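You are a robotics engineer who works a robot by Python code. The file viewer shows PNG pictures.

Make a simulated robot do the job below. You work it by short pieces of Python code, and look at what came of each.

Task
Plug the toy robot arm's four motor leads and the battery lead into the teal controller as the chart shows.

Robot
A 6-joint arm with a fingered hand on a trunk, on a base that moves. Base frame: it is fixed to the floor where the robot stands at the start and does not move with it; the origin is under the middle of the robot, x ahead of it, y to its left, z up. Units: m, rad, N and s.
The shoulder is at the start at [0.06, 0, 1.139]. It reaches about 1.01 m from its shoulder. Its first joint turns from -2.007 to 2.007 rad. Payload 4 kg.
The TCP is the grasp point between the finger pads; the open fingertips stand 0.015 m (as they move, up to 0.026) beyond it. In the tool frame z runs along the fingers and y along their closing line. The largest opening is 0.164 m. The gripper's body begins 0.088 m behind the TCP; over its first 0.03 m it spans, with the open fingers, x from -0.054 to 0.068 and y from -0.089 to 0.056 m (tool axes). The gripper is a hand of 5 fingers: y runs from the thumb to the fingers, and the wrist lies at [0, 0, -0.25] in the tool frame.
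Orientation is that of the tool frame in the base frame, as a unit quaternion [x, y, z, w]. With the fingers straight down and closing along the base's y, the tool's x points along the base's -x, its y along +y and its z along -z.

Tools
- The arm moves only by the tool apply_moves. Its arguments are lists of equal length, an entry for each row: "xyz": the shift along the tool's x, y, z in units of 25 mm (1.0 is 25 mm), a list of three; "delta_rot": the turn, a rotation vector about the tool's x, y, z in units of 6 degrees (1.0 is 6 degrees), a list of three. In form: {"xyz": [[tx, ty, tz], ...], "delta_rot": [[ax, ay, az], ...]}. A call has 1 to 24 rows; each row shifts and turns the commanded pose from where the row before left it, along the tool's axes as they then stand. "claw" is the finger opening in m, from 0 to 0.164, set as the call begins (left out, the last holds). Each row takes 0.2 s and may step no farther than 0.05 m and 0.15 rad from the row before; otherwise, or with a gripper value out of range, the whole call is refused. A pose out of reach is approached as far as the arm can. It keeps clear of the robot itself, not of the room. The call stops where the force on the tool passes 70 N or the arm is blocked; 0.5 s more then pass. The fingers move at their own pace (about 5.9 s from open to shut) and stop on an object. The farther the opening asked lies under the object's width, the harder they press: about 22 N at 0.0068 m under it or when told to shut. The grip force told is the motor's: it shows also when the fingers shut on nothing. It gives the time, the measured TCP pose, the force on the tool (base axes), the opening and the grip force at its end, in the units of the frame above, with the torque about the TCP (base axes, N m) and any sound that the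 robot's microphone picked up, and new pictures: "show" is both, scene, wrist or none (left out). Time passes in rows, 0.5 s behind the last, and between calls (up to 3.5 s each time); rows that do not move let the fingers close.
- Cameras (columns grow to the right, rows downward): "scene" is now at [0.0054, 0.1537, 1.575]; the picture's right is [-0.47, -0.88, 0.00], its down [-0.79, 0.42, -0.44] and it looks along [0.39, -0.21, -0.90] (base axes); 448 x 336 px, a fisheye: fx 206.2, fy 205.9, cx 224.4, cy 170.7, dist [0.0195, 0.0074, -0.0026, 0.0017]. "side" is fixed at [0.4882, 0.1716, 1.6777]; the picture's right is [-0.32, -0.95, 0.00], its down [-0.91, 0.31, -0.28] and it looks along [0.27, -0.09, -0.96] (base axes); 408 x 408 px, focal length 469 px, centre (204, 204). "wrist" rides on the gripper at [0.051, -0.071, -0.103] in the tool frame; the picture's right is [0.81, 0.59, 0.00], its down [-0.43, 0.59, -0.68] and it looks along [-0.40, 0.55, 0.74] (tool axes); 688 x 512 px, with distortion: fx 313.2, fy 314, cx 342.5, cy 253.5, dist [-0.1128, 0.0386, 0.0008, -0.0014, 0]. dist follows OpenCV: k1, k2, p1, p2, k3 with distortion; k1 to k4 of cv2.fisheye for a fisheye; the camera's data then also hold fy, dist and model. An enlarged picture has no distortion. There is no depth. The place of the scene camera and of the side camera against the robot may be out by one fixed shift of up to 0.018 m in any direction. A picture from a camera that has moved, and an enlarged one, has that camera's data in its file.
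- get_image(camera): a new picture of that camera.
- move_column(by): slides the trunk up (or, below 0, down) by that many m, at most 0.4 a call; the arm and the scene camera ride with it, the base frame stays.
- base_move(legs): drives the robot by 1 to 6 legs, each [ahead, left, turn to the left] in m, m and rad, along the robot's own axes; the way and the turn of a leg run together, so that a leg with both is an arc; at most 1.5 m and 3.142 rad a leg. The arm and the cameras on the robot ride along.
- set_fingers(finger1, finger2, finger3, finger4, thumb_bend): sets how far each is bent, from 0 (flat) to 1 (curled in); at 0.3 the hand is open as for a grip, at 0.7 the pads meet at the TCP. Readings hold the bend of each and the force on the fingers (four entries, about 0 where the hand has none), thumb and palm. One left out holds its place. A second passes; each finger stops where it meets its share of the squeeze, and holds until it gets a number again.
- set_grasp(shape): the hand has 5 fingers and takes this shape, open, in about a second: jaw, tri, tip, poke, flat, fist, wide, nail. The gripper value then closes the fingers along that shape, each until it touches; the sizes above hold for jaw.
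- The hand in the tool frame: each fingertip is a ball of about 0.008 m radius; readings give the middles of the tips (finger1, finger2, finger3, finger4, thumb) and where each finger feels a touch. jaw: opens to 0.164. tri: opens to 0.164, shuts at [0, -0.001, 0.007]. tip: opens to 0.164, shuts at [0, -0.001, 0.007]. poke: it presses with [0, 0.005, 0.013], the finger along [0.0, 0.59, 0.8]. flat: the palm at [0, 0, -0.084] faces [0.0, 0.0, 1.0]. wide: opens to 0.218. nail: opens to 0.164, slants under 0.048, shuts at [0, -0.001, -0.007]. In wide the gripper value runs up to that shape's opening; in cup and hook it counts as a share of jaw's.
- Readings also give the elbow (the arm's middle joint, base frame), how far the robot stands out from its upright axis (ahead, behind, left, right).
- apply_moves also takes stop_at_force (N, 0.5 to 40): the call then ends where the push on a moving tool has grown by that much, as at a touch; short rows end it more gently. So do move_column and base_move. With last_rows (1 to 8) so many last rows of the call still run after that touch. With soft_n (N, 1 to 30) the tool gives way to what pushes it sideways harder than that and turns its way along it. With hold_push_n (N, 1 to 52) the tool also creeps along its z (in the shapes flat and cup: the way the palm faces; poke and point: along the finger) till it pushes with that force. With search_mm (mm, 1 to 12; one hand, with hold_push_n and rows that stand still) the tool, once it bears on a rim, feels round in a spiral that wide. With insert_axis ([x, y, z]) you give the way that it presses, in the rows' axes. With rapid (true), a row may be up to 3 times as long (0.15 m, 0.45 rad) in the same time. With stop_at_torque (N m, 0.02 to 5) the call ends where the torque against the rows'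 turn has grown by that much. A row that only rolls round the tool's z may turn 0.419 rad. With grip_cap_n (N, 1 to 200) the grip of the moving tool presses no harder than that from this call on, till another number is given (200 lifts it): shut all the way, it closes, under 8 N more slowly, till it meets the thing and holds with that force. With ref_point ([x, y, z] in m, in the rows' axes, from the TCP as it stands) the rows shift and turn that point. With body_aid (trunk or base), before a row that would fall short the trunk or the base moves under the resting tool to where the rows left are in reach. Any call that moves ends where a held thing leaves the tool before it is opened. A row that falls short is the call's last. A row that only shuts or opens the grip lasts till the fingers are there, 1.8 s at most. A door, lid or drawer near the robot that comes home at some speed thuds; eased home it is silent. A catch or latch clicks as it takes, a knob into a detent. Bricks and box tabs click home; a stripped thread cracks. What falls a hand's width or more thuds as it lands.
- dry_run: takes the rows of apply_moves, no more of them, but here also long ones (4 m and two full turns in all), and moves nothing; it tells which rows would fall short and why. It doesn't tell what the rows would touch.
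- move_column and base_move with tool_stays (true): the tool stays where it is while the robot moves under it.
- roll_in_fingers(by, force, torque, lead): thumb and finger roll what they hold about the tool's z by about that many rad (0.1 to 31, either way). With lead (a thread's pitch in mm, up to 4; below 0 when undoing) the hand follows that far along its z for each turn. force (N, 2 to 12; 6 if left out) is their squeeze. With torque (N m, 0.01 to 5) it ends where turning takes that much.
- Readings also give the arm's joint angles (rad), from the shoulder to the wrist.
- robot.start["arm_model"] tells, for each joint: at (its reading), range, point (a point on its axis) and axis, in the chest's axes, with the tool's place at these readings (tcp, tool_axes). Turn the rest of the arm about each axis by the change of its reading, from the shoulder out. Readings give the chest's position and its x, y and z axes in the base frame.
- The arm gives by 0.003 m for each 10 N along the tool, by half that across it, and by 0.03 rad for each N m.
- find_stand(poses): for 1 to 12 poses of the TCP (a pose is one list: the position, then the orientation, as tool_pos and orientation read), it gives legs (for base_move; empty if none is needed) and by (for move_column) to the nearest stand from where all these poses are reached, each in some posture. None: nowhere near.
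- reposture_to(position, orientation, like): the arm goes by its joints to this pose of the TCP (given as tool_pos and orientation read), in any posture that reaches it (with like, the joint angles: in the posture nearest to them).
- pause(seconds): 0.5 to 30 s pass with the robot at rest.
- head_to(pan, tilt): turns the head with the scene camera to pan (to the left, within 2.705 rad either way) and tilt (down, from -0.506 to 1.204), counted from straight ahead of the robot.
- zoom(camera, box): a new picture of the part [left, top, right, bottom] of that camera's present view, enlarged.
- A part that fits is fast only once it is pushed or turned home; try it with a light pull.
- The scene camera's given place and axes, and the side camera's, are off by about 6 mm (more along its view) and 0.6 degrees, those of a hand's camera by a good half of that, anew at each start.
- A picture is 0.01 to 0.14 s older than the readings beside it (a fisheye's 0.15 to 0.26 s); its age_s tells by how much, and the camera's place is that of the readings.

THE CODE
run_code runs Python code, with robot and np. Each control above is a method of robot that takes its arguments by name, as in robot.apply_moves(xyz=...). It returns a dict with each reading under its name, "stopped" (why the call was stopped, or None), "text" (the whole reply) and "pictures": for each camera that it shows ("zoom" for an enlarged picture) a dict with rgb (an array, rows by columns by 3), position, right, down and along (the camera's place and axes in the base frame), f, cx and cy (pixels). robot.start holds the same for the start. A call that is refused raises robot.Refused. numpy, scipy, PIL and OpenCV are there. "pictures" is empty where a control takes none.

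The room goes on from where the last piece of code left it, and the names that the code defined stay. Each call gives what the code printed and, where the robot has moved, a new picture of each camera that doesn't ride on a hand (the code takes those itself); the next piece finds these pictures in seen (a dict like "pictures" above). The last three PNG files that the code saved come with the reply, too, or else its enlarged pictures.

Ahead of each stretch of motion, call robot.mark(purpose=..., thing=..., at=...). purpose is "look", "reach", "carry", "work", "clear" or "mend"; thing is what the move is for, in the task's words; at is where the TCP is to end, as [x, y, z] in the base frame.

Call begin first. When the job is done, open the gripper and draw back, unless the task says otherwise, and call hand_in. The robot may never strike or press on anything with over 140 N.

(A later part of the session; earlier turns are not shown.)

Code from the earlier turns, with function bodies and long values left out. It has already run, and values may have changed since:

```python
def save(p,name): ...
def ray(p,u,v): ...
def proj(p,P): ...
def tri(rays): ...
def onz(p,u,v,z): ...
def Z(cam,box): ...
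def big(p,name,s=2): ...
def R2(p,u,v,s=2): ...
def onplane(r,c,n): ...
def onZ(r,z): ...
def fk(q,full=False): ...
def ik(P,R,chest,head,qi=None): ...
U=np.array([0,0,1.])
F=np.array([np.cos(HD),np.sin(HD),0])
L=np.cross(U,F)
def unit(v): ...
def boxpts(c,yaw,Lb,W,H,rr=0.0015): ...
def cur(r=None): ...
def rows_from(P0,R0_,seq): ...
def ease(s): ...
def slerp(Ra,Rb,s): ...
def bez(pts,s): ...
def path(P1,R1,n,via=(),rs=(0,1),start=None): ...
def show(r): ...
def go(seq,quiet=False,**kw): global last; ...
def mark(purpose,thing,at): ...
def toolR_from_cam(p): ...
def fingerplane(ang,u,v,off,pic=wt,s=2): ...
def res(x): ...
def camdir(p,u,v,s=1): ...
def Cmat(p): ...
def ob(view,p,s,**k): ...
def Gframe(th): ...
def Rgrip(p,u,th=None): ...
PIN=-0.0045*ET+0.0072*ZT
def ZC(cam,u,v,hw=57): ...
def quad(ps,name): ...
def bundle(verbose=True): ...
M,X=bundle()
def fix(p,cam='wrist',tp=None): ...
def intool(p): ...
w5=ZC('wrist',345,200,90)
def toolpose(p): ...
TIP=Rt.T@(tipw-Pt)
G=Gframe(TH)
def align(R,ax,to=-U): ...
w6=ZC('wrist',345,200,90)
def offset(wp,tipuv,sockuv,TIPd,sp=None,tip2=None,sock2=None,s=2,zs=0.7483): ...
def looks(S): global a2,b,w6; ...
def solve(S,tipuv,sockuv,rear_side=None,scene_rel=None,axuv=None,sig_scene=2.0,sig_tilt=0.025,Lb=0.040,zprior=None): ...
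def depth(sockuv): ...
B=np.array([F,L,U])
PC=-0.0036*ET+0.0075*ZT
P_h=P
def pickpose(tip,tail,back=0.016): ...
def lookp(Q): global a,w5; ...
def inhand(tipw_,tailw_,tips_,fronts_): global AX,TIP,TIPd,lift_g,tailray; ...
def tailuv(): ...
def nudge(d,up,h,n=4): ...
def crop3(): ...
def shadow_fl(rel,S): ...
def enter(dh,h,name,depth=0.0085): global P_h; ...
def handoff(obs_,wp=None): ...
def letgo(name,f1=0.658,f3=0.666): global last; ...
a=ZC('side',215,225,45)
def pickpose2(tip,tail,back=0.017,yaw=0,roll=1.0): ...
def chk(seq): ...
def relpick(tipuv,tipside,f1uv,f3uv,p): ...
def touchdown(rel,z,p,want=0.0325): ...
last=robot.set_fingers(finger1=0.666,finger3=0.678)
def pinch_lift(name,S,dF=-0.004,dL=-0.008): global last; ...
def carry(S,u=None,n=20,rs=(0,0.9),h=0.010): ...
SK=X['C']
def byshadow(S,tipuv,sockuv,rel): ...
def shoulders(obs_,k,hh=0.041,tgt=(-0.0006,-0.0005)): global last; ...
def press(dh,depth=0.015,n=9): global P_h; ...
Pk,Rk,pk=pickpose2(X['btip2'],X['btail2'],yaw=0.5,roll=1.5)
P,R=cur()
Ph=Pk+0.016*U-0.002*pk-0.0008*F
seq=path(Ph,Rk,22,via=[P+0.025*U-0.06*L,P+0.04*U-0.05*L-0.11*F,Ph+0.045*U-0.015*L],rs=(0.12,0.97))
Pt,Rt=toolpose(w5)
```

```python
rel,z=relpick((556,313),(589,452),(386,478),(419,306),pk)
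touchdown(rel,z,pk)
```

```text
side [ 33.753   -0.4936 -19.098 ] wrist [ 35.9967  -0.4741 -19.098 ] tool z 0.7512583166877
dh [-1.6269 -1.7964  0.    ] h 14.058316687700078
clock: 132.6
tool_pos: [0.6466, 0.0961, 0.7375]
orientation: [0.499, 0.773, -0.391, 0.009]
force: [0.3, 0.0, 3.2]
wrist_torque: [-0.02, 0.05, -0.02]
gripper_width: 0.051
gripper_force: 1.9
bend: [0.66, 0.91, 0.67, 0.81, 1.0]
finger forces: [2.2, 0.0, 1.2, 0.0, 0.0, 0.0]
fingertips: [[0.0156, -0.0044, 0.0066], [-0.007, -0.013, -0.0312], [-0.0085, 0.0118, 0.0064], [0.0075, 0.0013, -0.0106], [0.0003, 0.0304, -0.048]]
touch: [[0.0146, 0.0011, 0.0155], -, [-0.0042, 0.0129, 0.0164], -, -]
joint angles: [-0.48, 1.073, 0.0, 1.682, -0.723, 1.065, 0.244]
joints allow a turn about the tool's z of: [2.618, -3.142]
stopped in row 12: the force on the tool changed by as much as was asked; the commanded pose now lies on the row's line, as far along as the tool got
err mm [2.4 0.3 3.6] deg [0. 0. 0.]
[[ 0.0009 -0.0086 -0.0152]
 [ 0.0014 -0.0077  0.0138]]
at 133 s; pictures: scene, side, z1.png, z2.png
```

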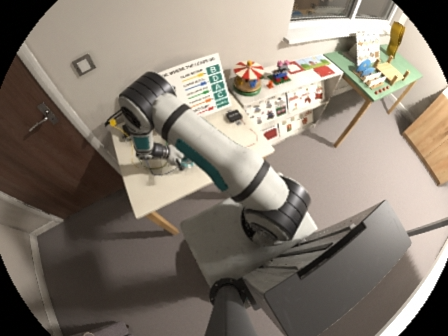

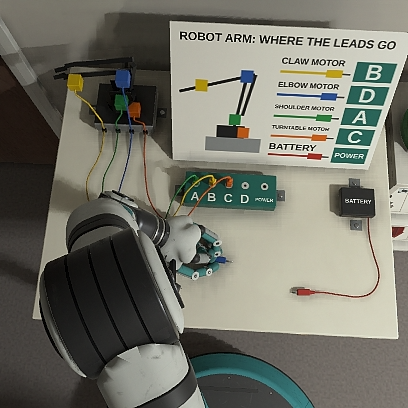

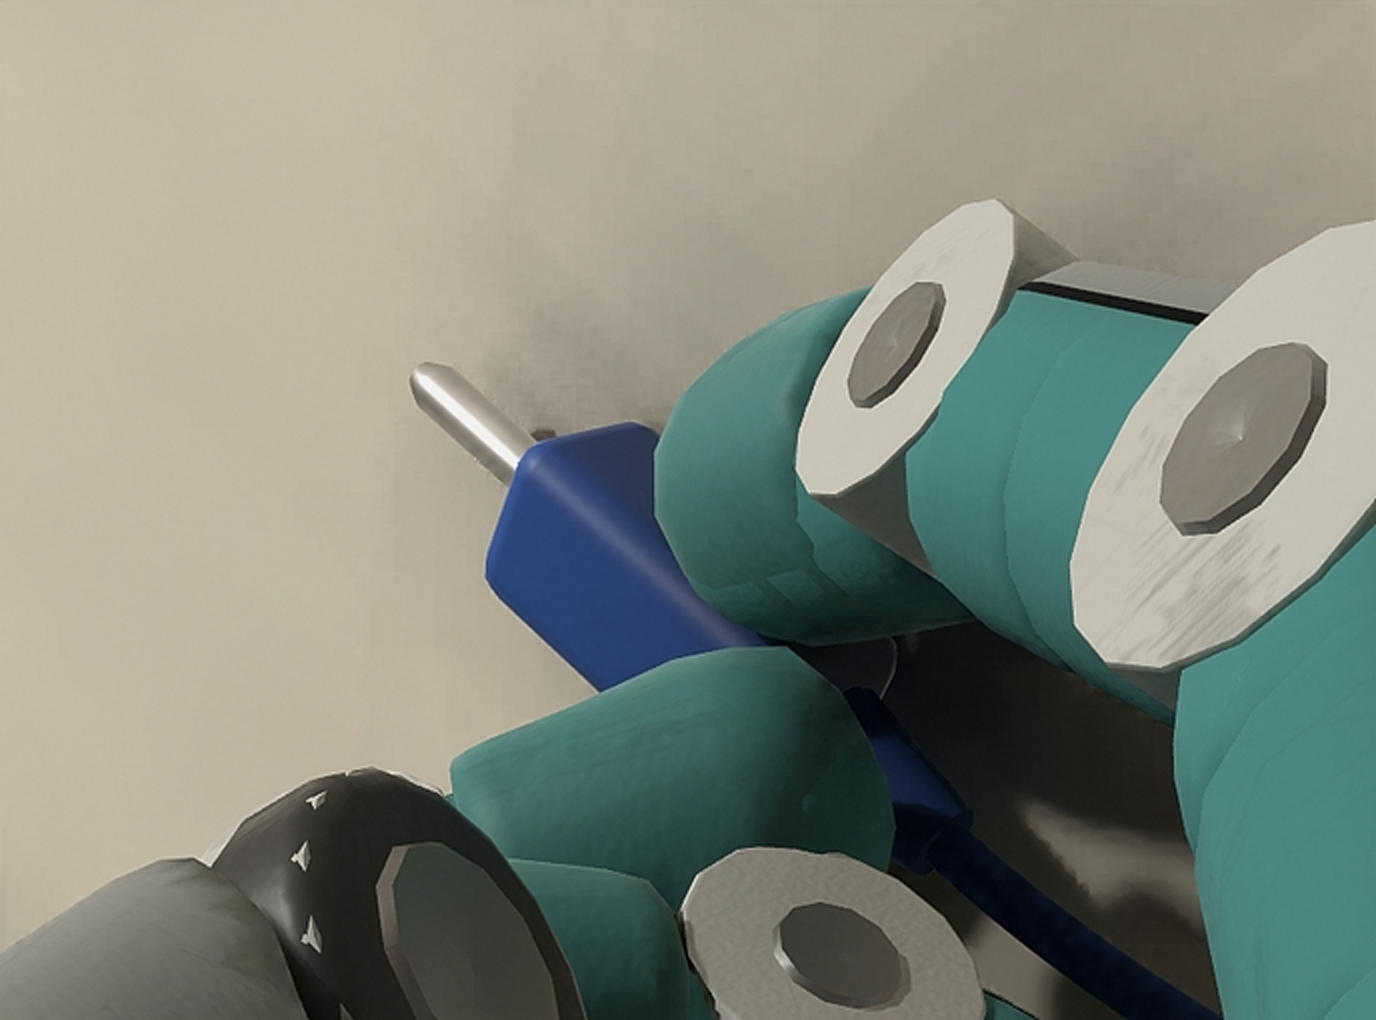

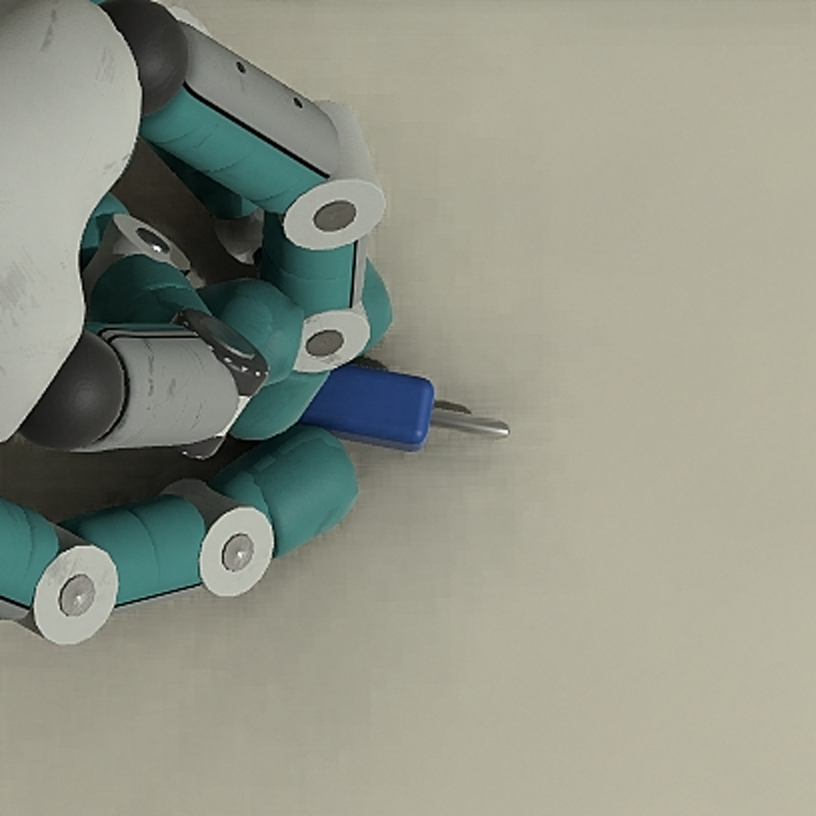

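```python
P,R=cur();go([(P+0.0007*U,R)],quiet=True);print(last['force'],last['finger forces'])
pinch_lift('blue elbow motor lead to socket D',X['D'],dF=0.008,dL=-0.012)
```

```text
err mm [-2.  -0.8 -1.5] deg [ 0.13 -0.06  0.06]
[0.2, 0.0, 0.3] [0.0, 0.0, 0.1, 0.0, 0.1, 0.0]
[-0.5, 0.2, 1.4] [7.7, 0.0, 6.8, 0.0, 0.1, 0.0] [[ 0.0046 -0.0082 -0.0133]
 [ 0.0045 -0.0079  0.0106]]
err mm [ 2.3  0.3 -1.5] deg [0. 0. 0.]
None [-0.4, 0.3, -0.6] [7.0, 0.1, 7.0, 0.0, 0.0, 0.0] [[ 0.0023 -0.0085 -0.0127]
 [ 0.0031 -0.009   0.0104]]
at 136 s; pictures: scene, side, z1.png, z2.png
```

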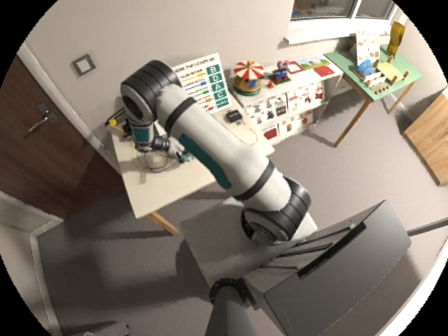

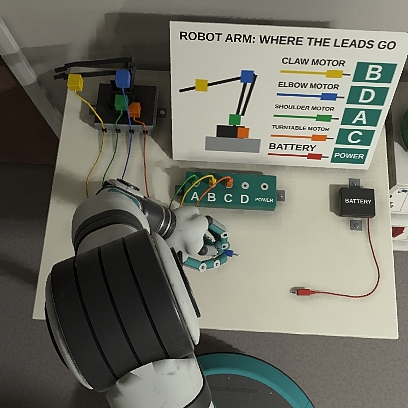

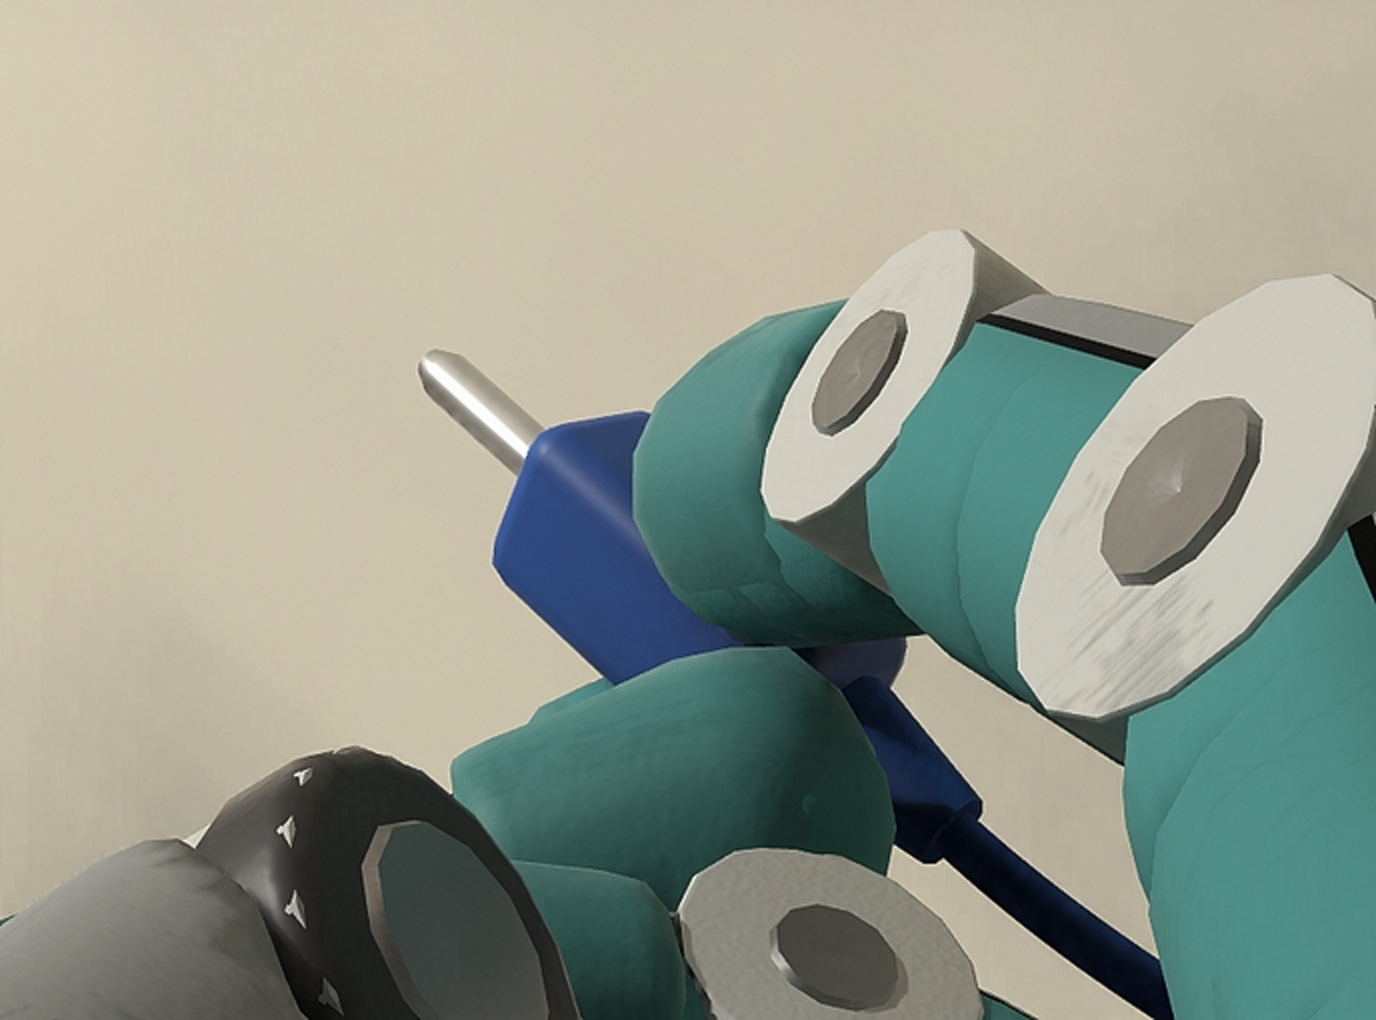

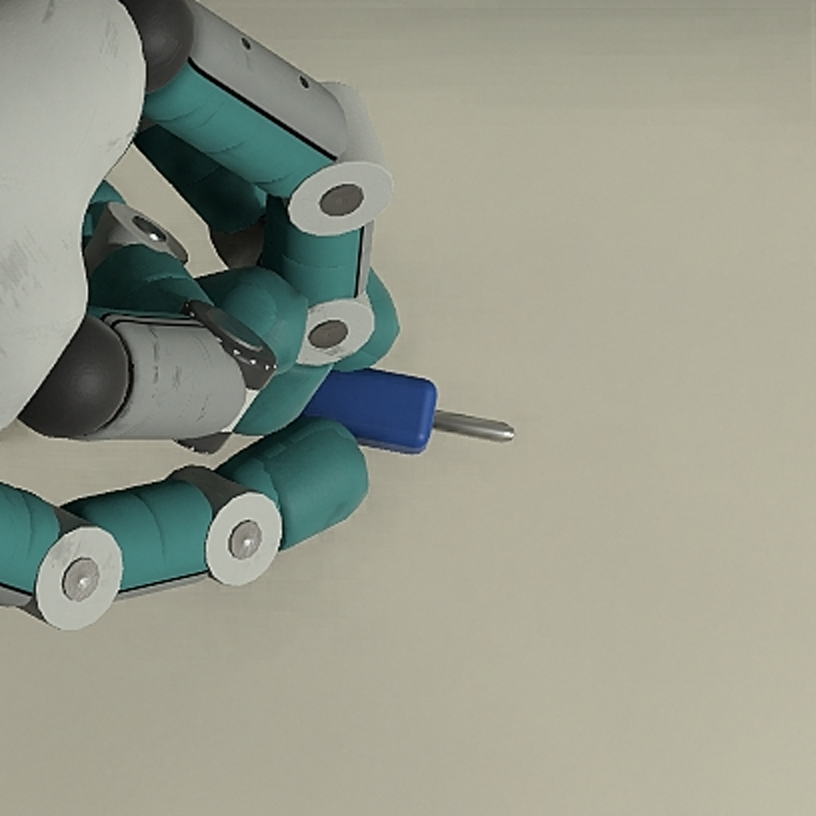

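```python
import inspect
inhand((426,357),(951,832),(514,434),(434,420))
seq=carry(X['D'])
```

```text
[0.0004, 0.0004] [-0.0076 -0.0136  0.0329] [ 0.0324 -0.0035 -0.0018] [ 0.999  -0.0369  0.0237] tail dist 0.05037856318722268
finger mid off axis [0.     0.0018 0.0015] -0.03180704592946249
every row is in reach max rot 0.1331893143020324 max step 0.015178543665800454
[[0.566  0.2853 0.7613]
 [0.5715 0.2832 0.7655]
 [0.5932 0.278  0.7701]
 [0.6321 0.2729 0.7722]
 [0.6743 0.2724 0.7698]
 [0.7039 0.2759 0.7639]
 [0.7139 0.2771 0.7603]]
at 136 s; pictures: scene, side
```

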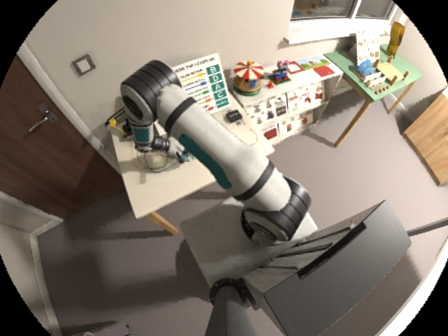

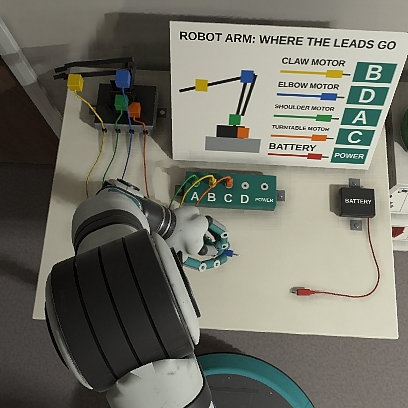

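```python
go(seq); SK=X['D']; looks(SK)
```

```text
clock: 140.5
tool_pos: [0.7634, -0.0222, 0.7953]
orientation: [0.456, 0.816, 0.352, -0.053]
force: [-0.6, 0.3, 0.1]
wrist_torque: [0.0, 0.0, 0.01]
gripper_width: 0.0527
gripper_force: 6.9
bend: [0.67, 0.91, 0.68, 0.81, 1.0]
finger forces: [7.1, 0.0, 7.1, 0.1, 0.0, 0.0]
fingertips: [[0.0129, -0.0038, 0.0075], [-0.0062, -0.0097, -0.0312], [-0.0059, 0.0096, 0.0085], [0.0056, 0.0009, -0.0109], [-0.0002, 0.0297, -0.0487]]
touch: [[0.0083, -0.0009, 0.007], -, [-0.0009, 0.0065, 0.0083], -, -]
joint angles: [0.278, 1.068, 0.0, 1.398, 0.792, 1.1, -1.751]
joints allow a turn about the tool's z of: [4.712, -1.222]
err mm [-0.9 -1.   0.2] deg [-0.26 -0.1   0.08]
at 141 s; pictures: scene, side, z1.png, z2.png, z3.png
```

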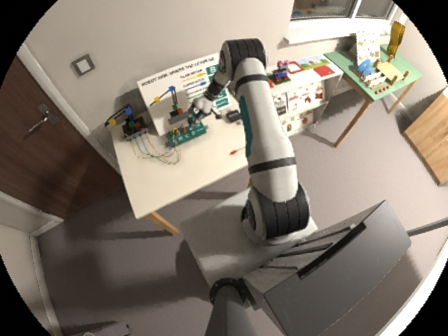

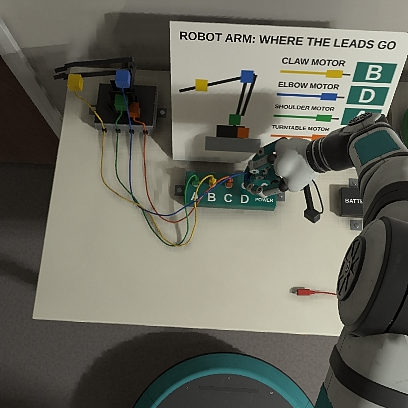

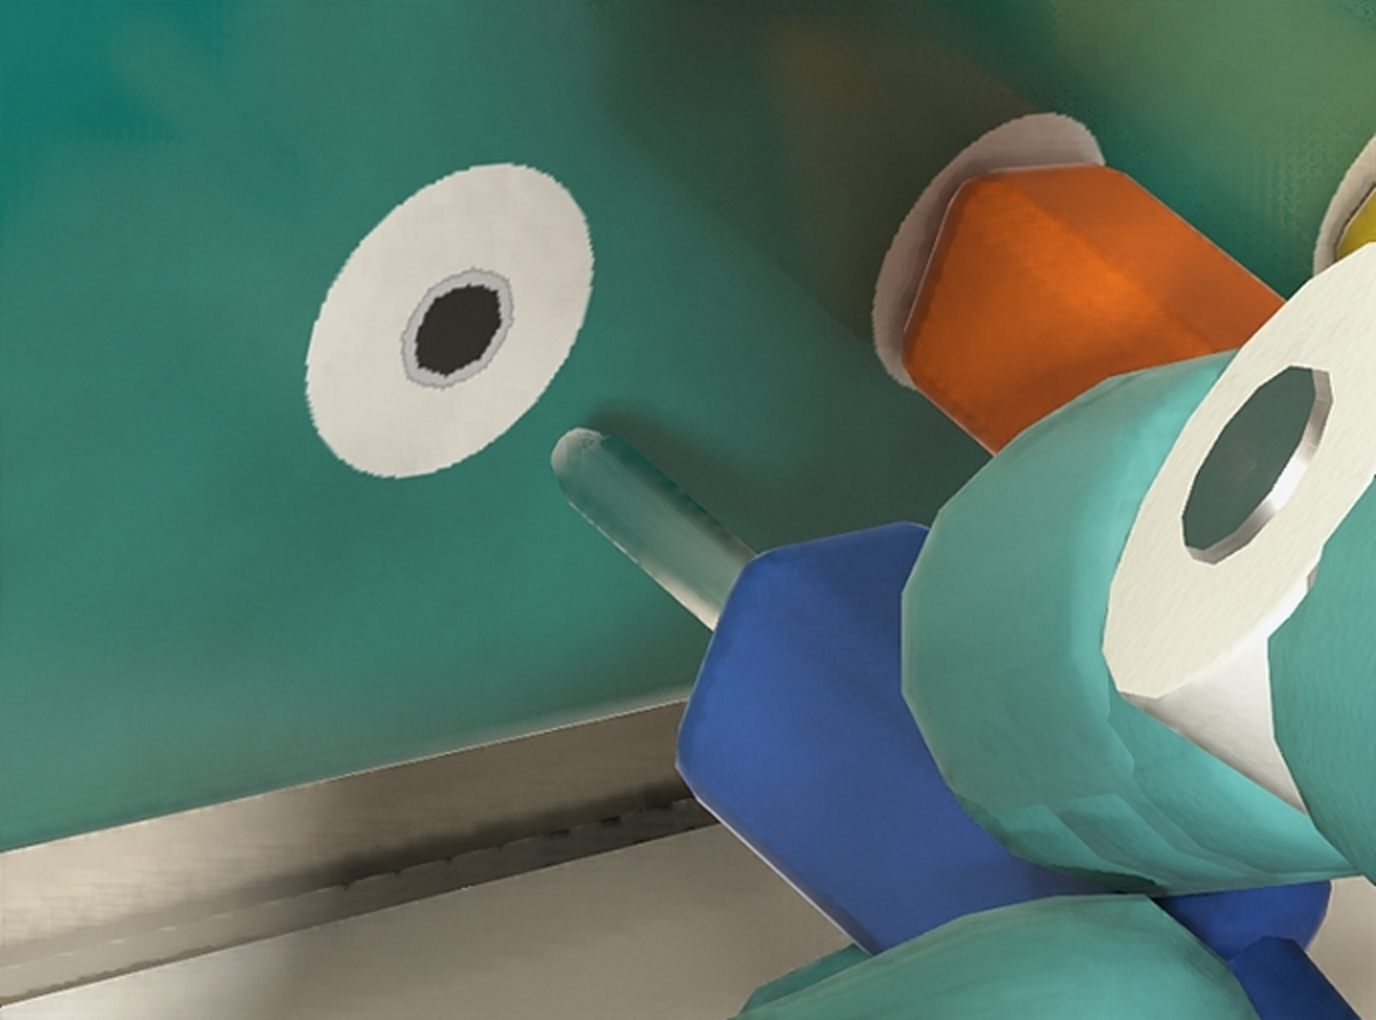

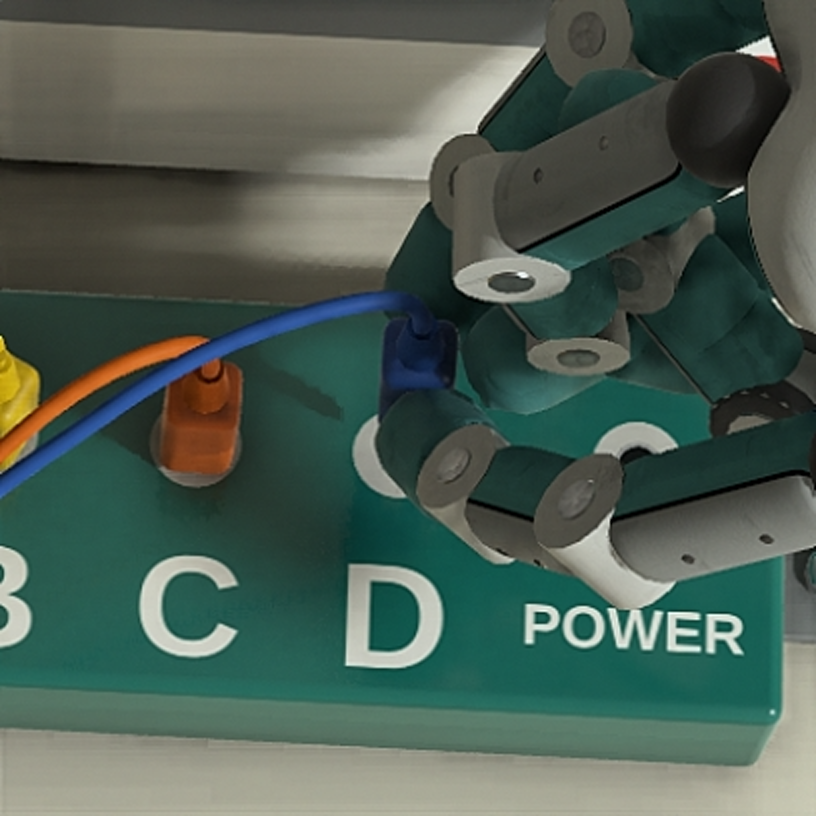

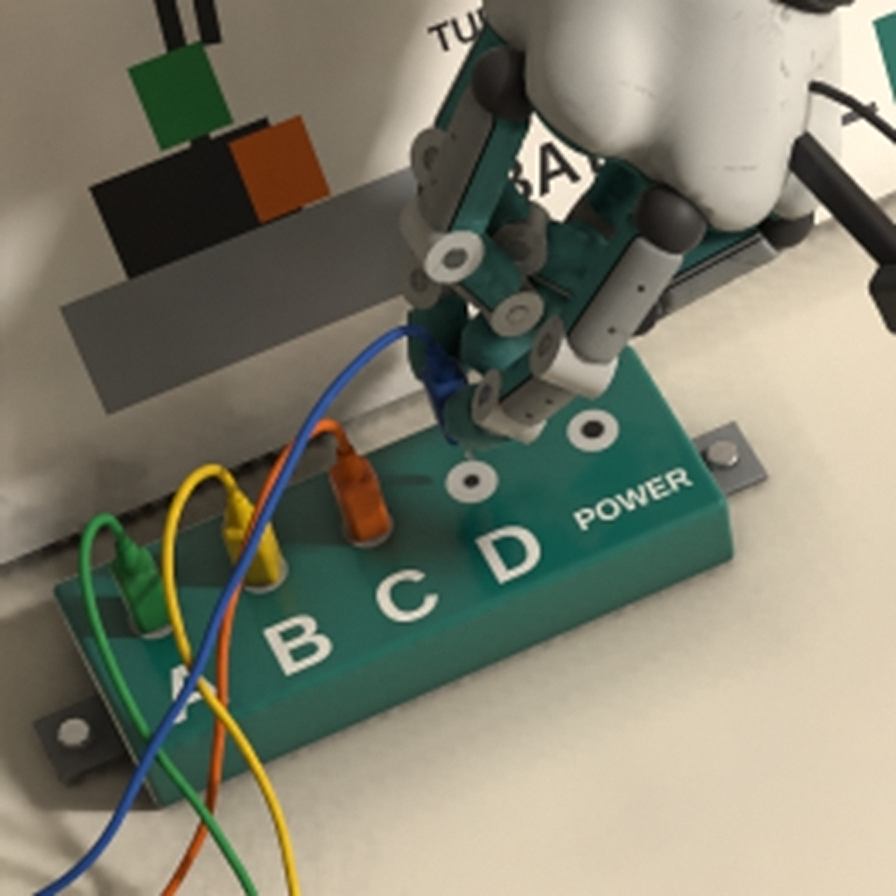

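```python
print(proj(intool(w6),TIP)[0]*2, tailuv())
d,up=solve(SK,(563,441),(458,329),(420,343),(468-471,455-481),tailuv())
d2=byshadow(SK,(563,441),(458,329),(432-471,480-481))
crop3()
```

```text
[577.0709 439.2387] [1400.8298 1184.5444]
d f,l,u mm [-0.09  0.84 -8.87] sd [0.36 0.4  0.47] tilt deg (top to f,l) [1.3 3. ] res [ 0.1 -0.9 -0.4  1.   2.  -0.   0.6  0.5  0.4  3.1  0.8] S [ 0.7647 -0.0115  0.7512]
by shadow [ 0.0958  0.9447 -8.8837] [0.7472 0.2998]
at 141 s; pictures: z3.png
```

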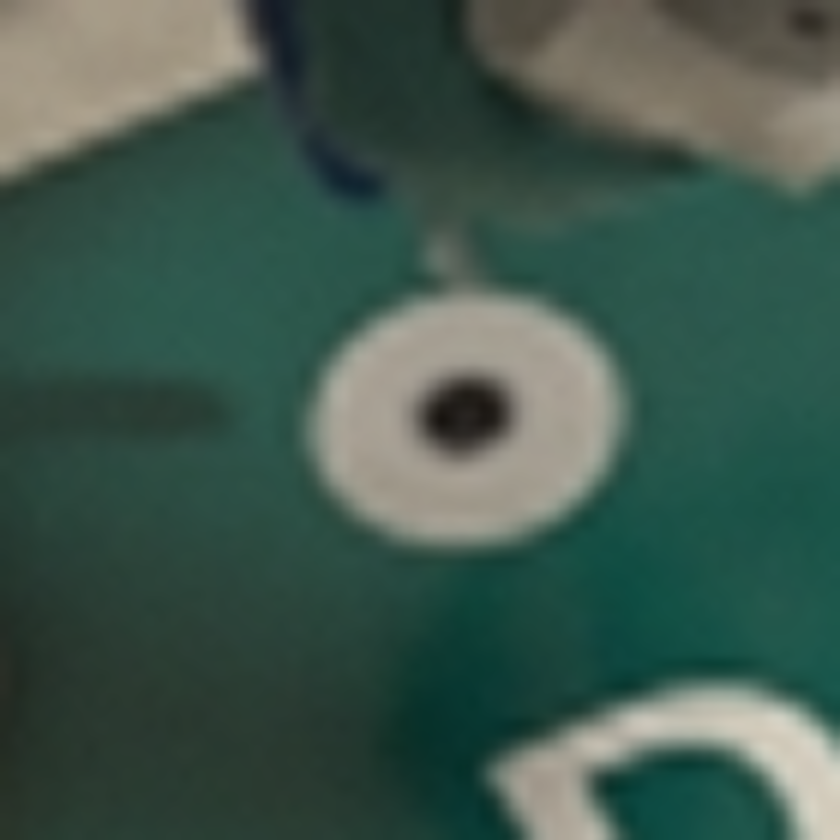

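```python
nudge(0.5*(d+d2),unit(up+U),0.003); looks(SK); crop3()
```

```text
err mm [-1.5 -0.4  1. ] deg [-0.02  0.12  0.02]
[-0.5, -0.2, -0.2] [7.0, 0.1, 7.0, 0.0, 0.1, 0.0]
at 142 s; pictures: scene, side, z1.png, z2.png, z3.png
```

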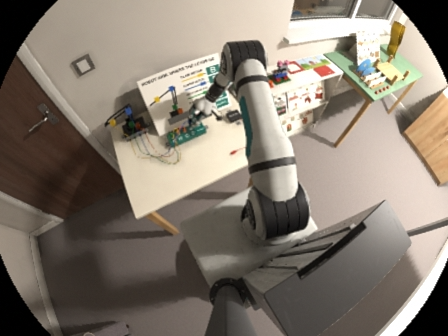

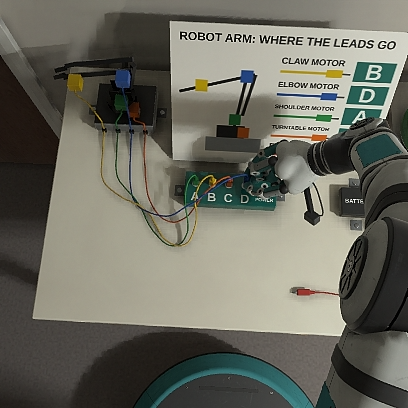

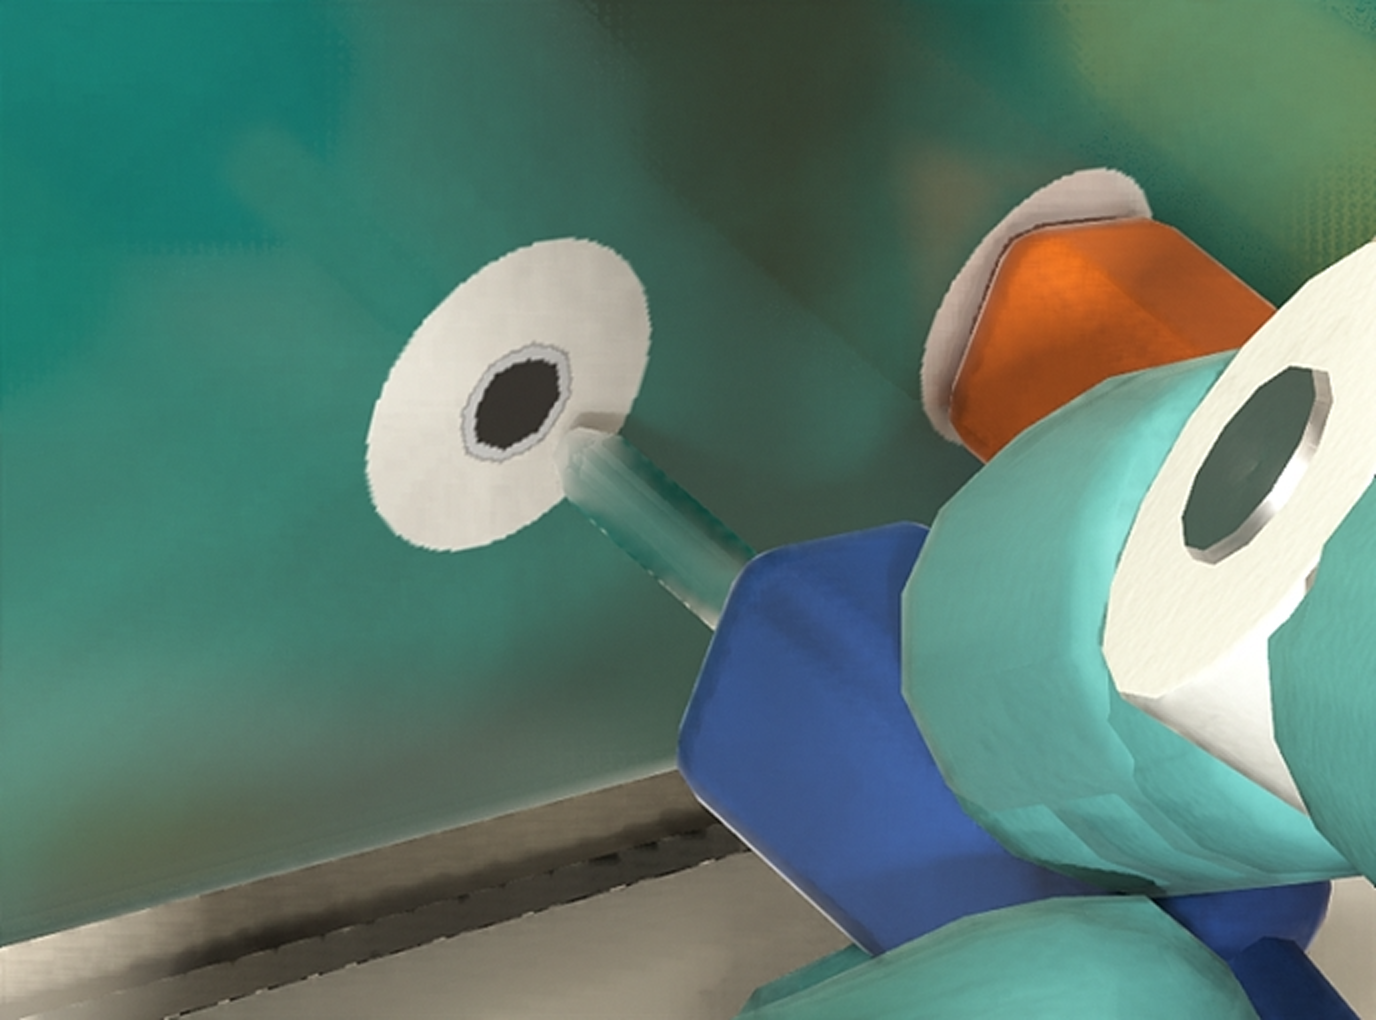

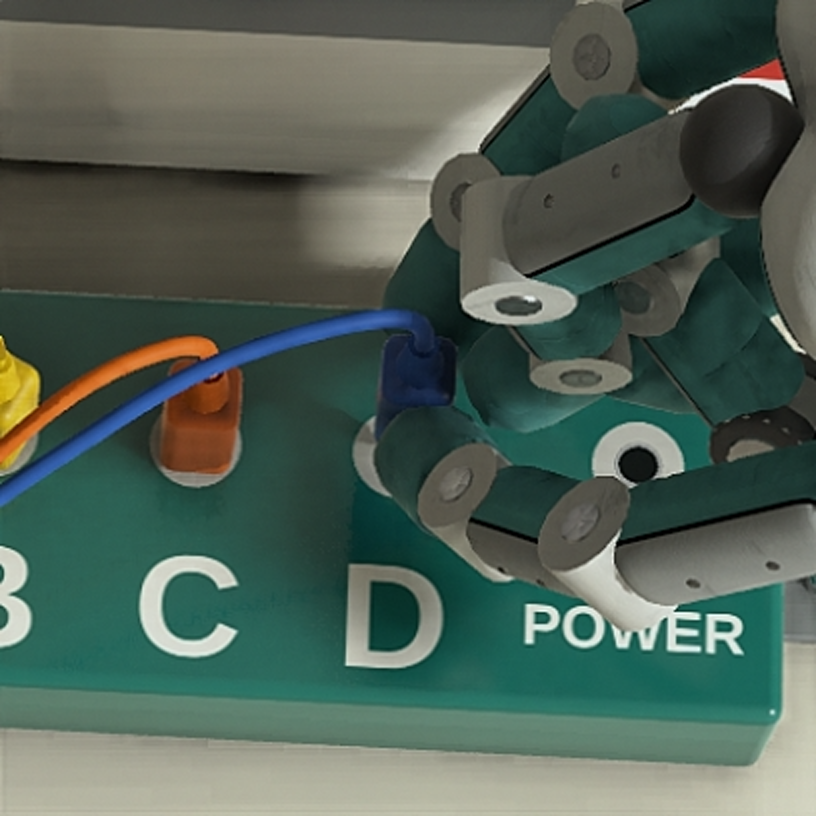

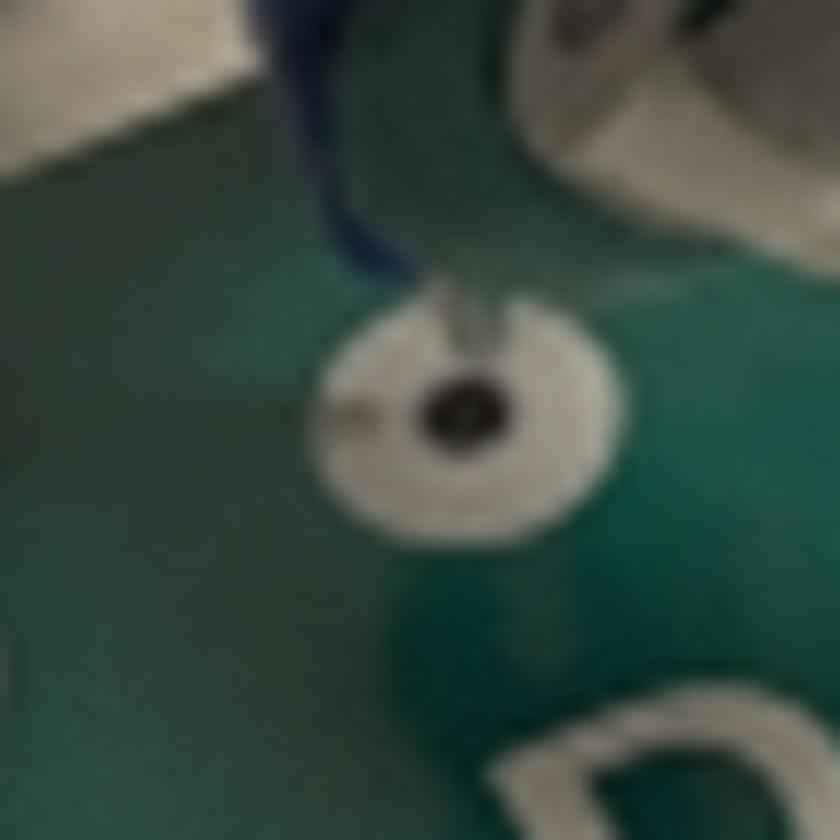

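```python
d,up=solve(SK,(564,445),(517,403),(418,360),(19/6,-58/6),tailuv())
d2=byshadow(SK,(564,445),(517,403),(-79/6,0))
```

```text
d f,l,u mm [ 0.5   0.62 -3.91] sd [0.36 0.41 0.43] tilt deg (top to f,l) [0.9 2.2] res [ 0.1 -0.2  0.   1.3  2.5 -0.3  1.   0.1 -1.3  1.   0.8] S [ 0.7653 -0.0112  0.7512]
by shadow [-0.9043 -1.1939 -2.113 ] [-0.2664 -0.2884]
at 142 s; pictures: none, as the robot has not moved
```

```python
dm=np.array([0.0009,0.0011,-0.0044])@B
dep=enter(dm*[1,1,0],-dm[2],'blue elbow motor lead into socket D',0.0105);print(dep);looks(SK)
```

```text
err mm [0.3 1.2 4.4] deg [0. 0. 0.]
stopped in row 11: the force on the tool changed by as much as was asked; the commanded pose now lies on the row's line, as far along as the tool got [0.3, -1.3, 2.1] [7.5, 0.0, 7.5, 0.1, 0.1, 0.0] down [  1.5   1.9 -10.2]
0.005799999999999987
at 145 s; pictures: scene, side, z1.png, z2.png, z3.png
```

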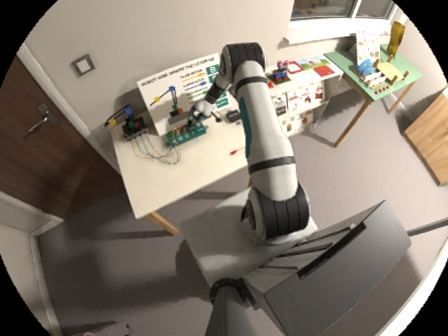

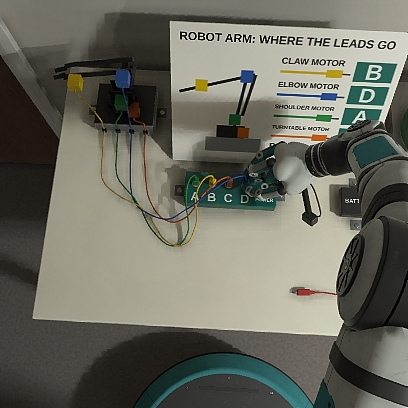

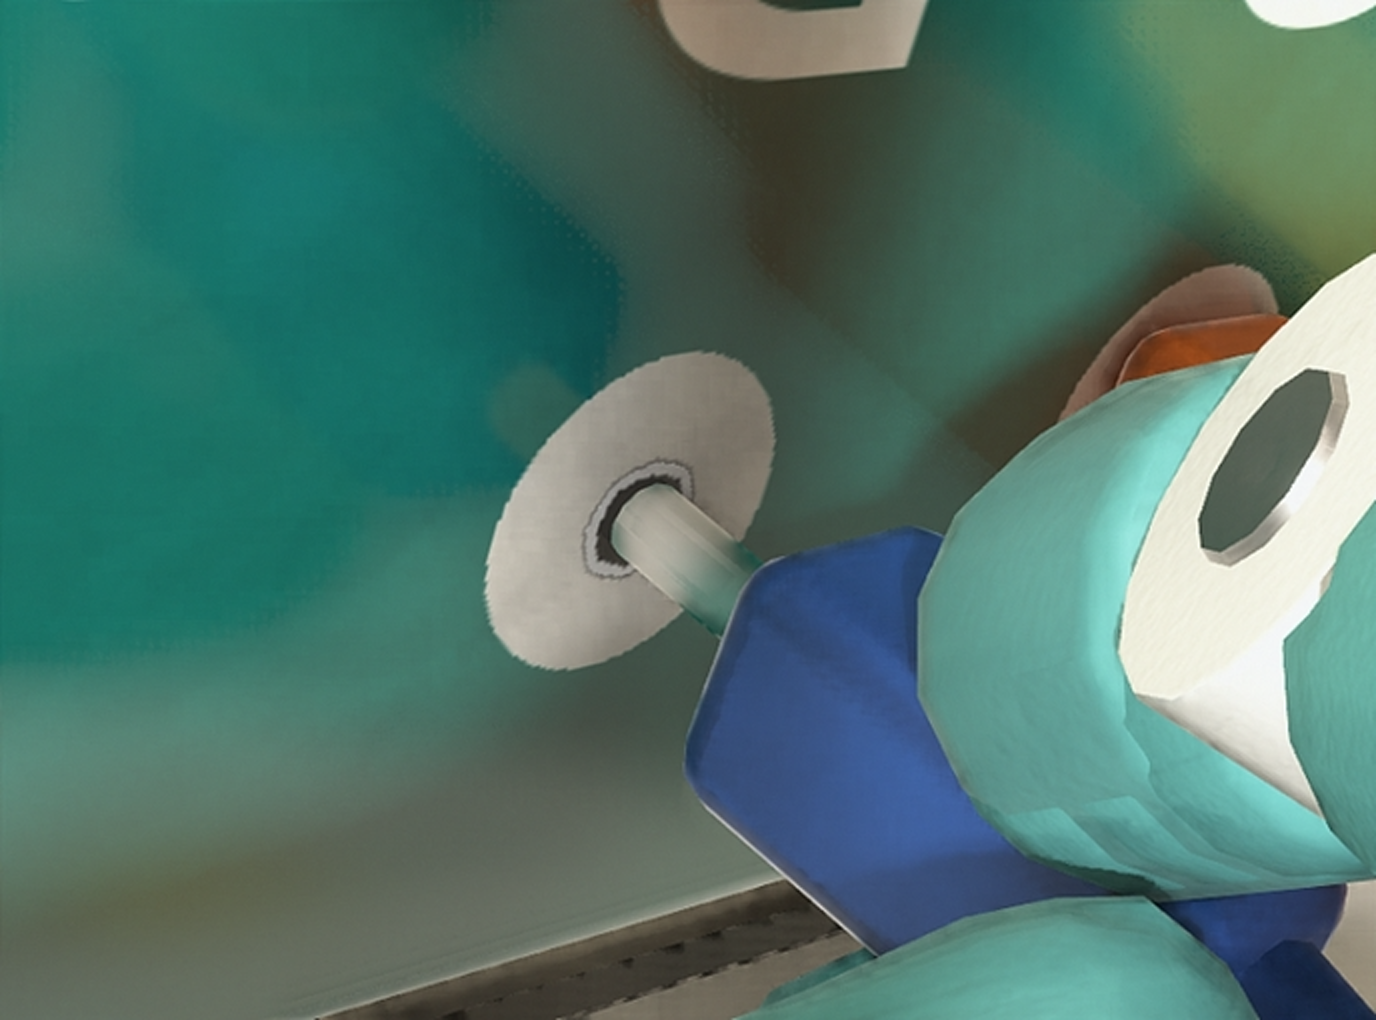

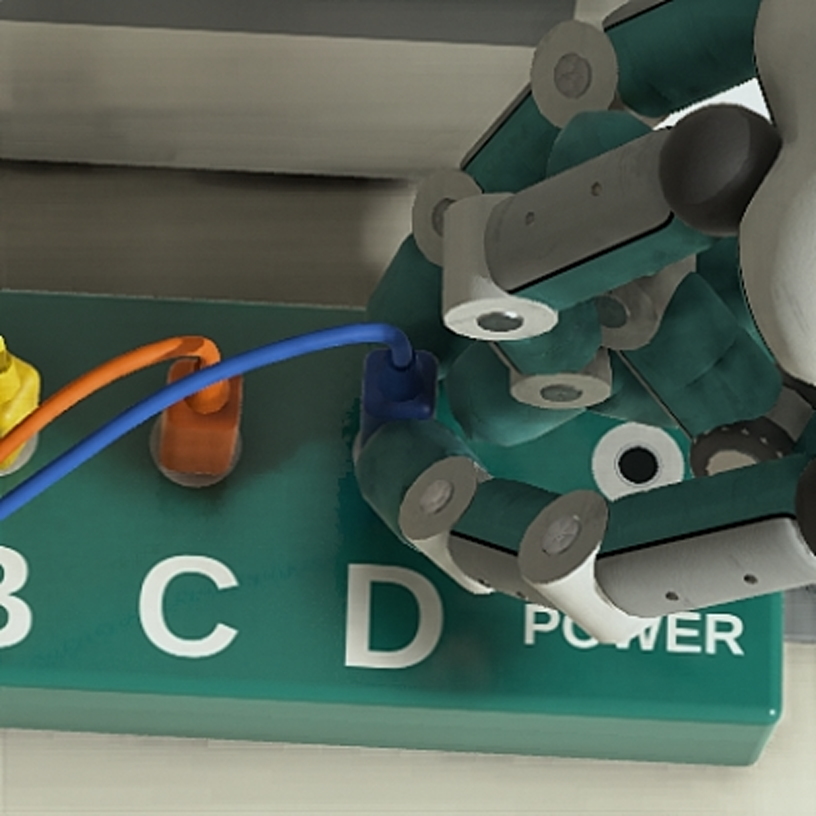

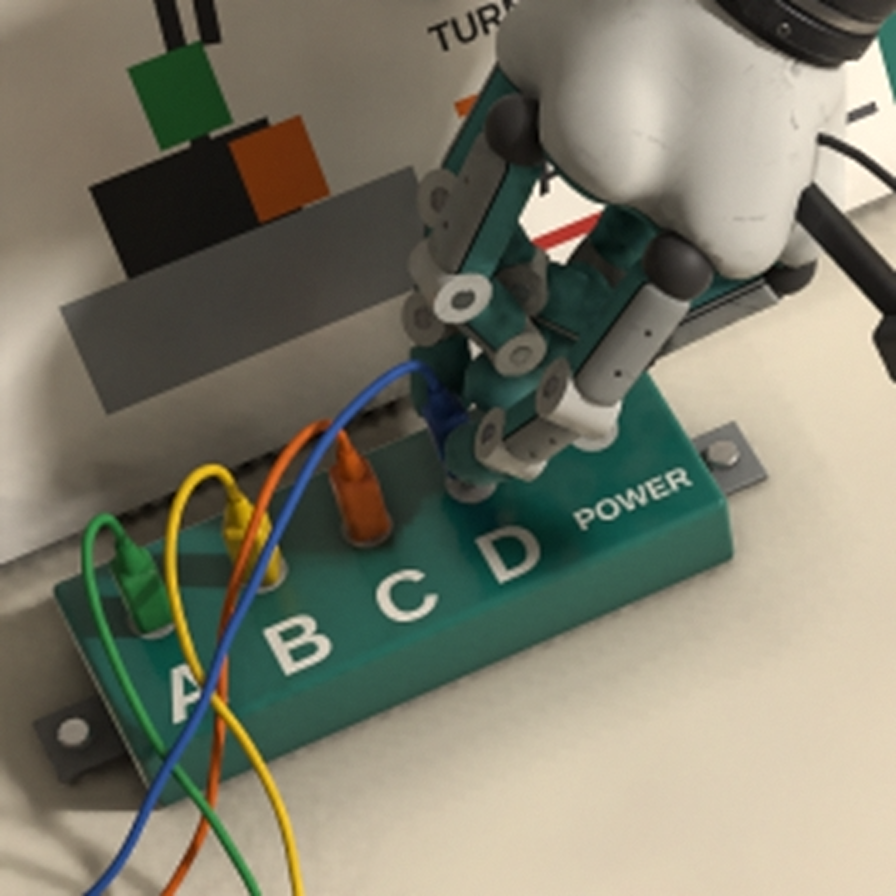

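```python
P,R=cur()
go([(P-0.0010*L-z*U,R) for z in (0.0006,0.0016,0.0026,0.0036)],stop_at_force=5,quiet=True)
print(last['stopped'],last['force'],last['finger forces'],(cur()[0]-P)*1000);looks(SK)
w7=robot.get_image(camera='wrist')['pictures']['wrist'];big(w7,'z3.png',2)
```

```text
err mm [-1.2  1.4  1.5] deg [ 0.08 -0.14 -0.1 ]
None [-1.0, -0.3, 3.2] [8.2, 0.0, 8.0, 0.0, 0.1, 0.0] [-1.6  0.5 -2.1]
at 146 s; pictures: scene, side, z1.png, z2.png, z3.png
```

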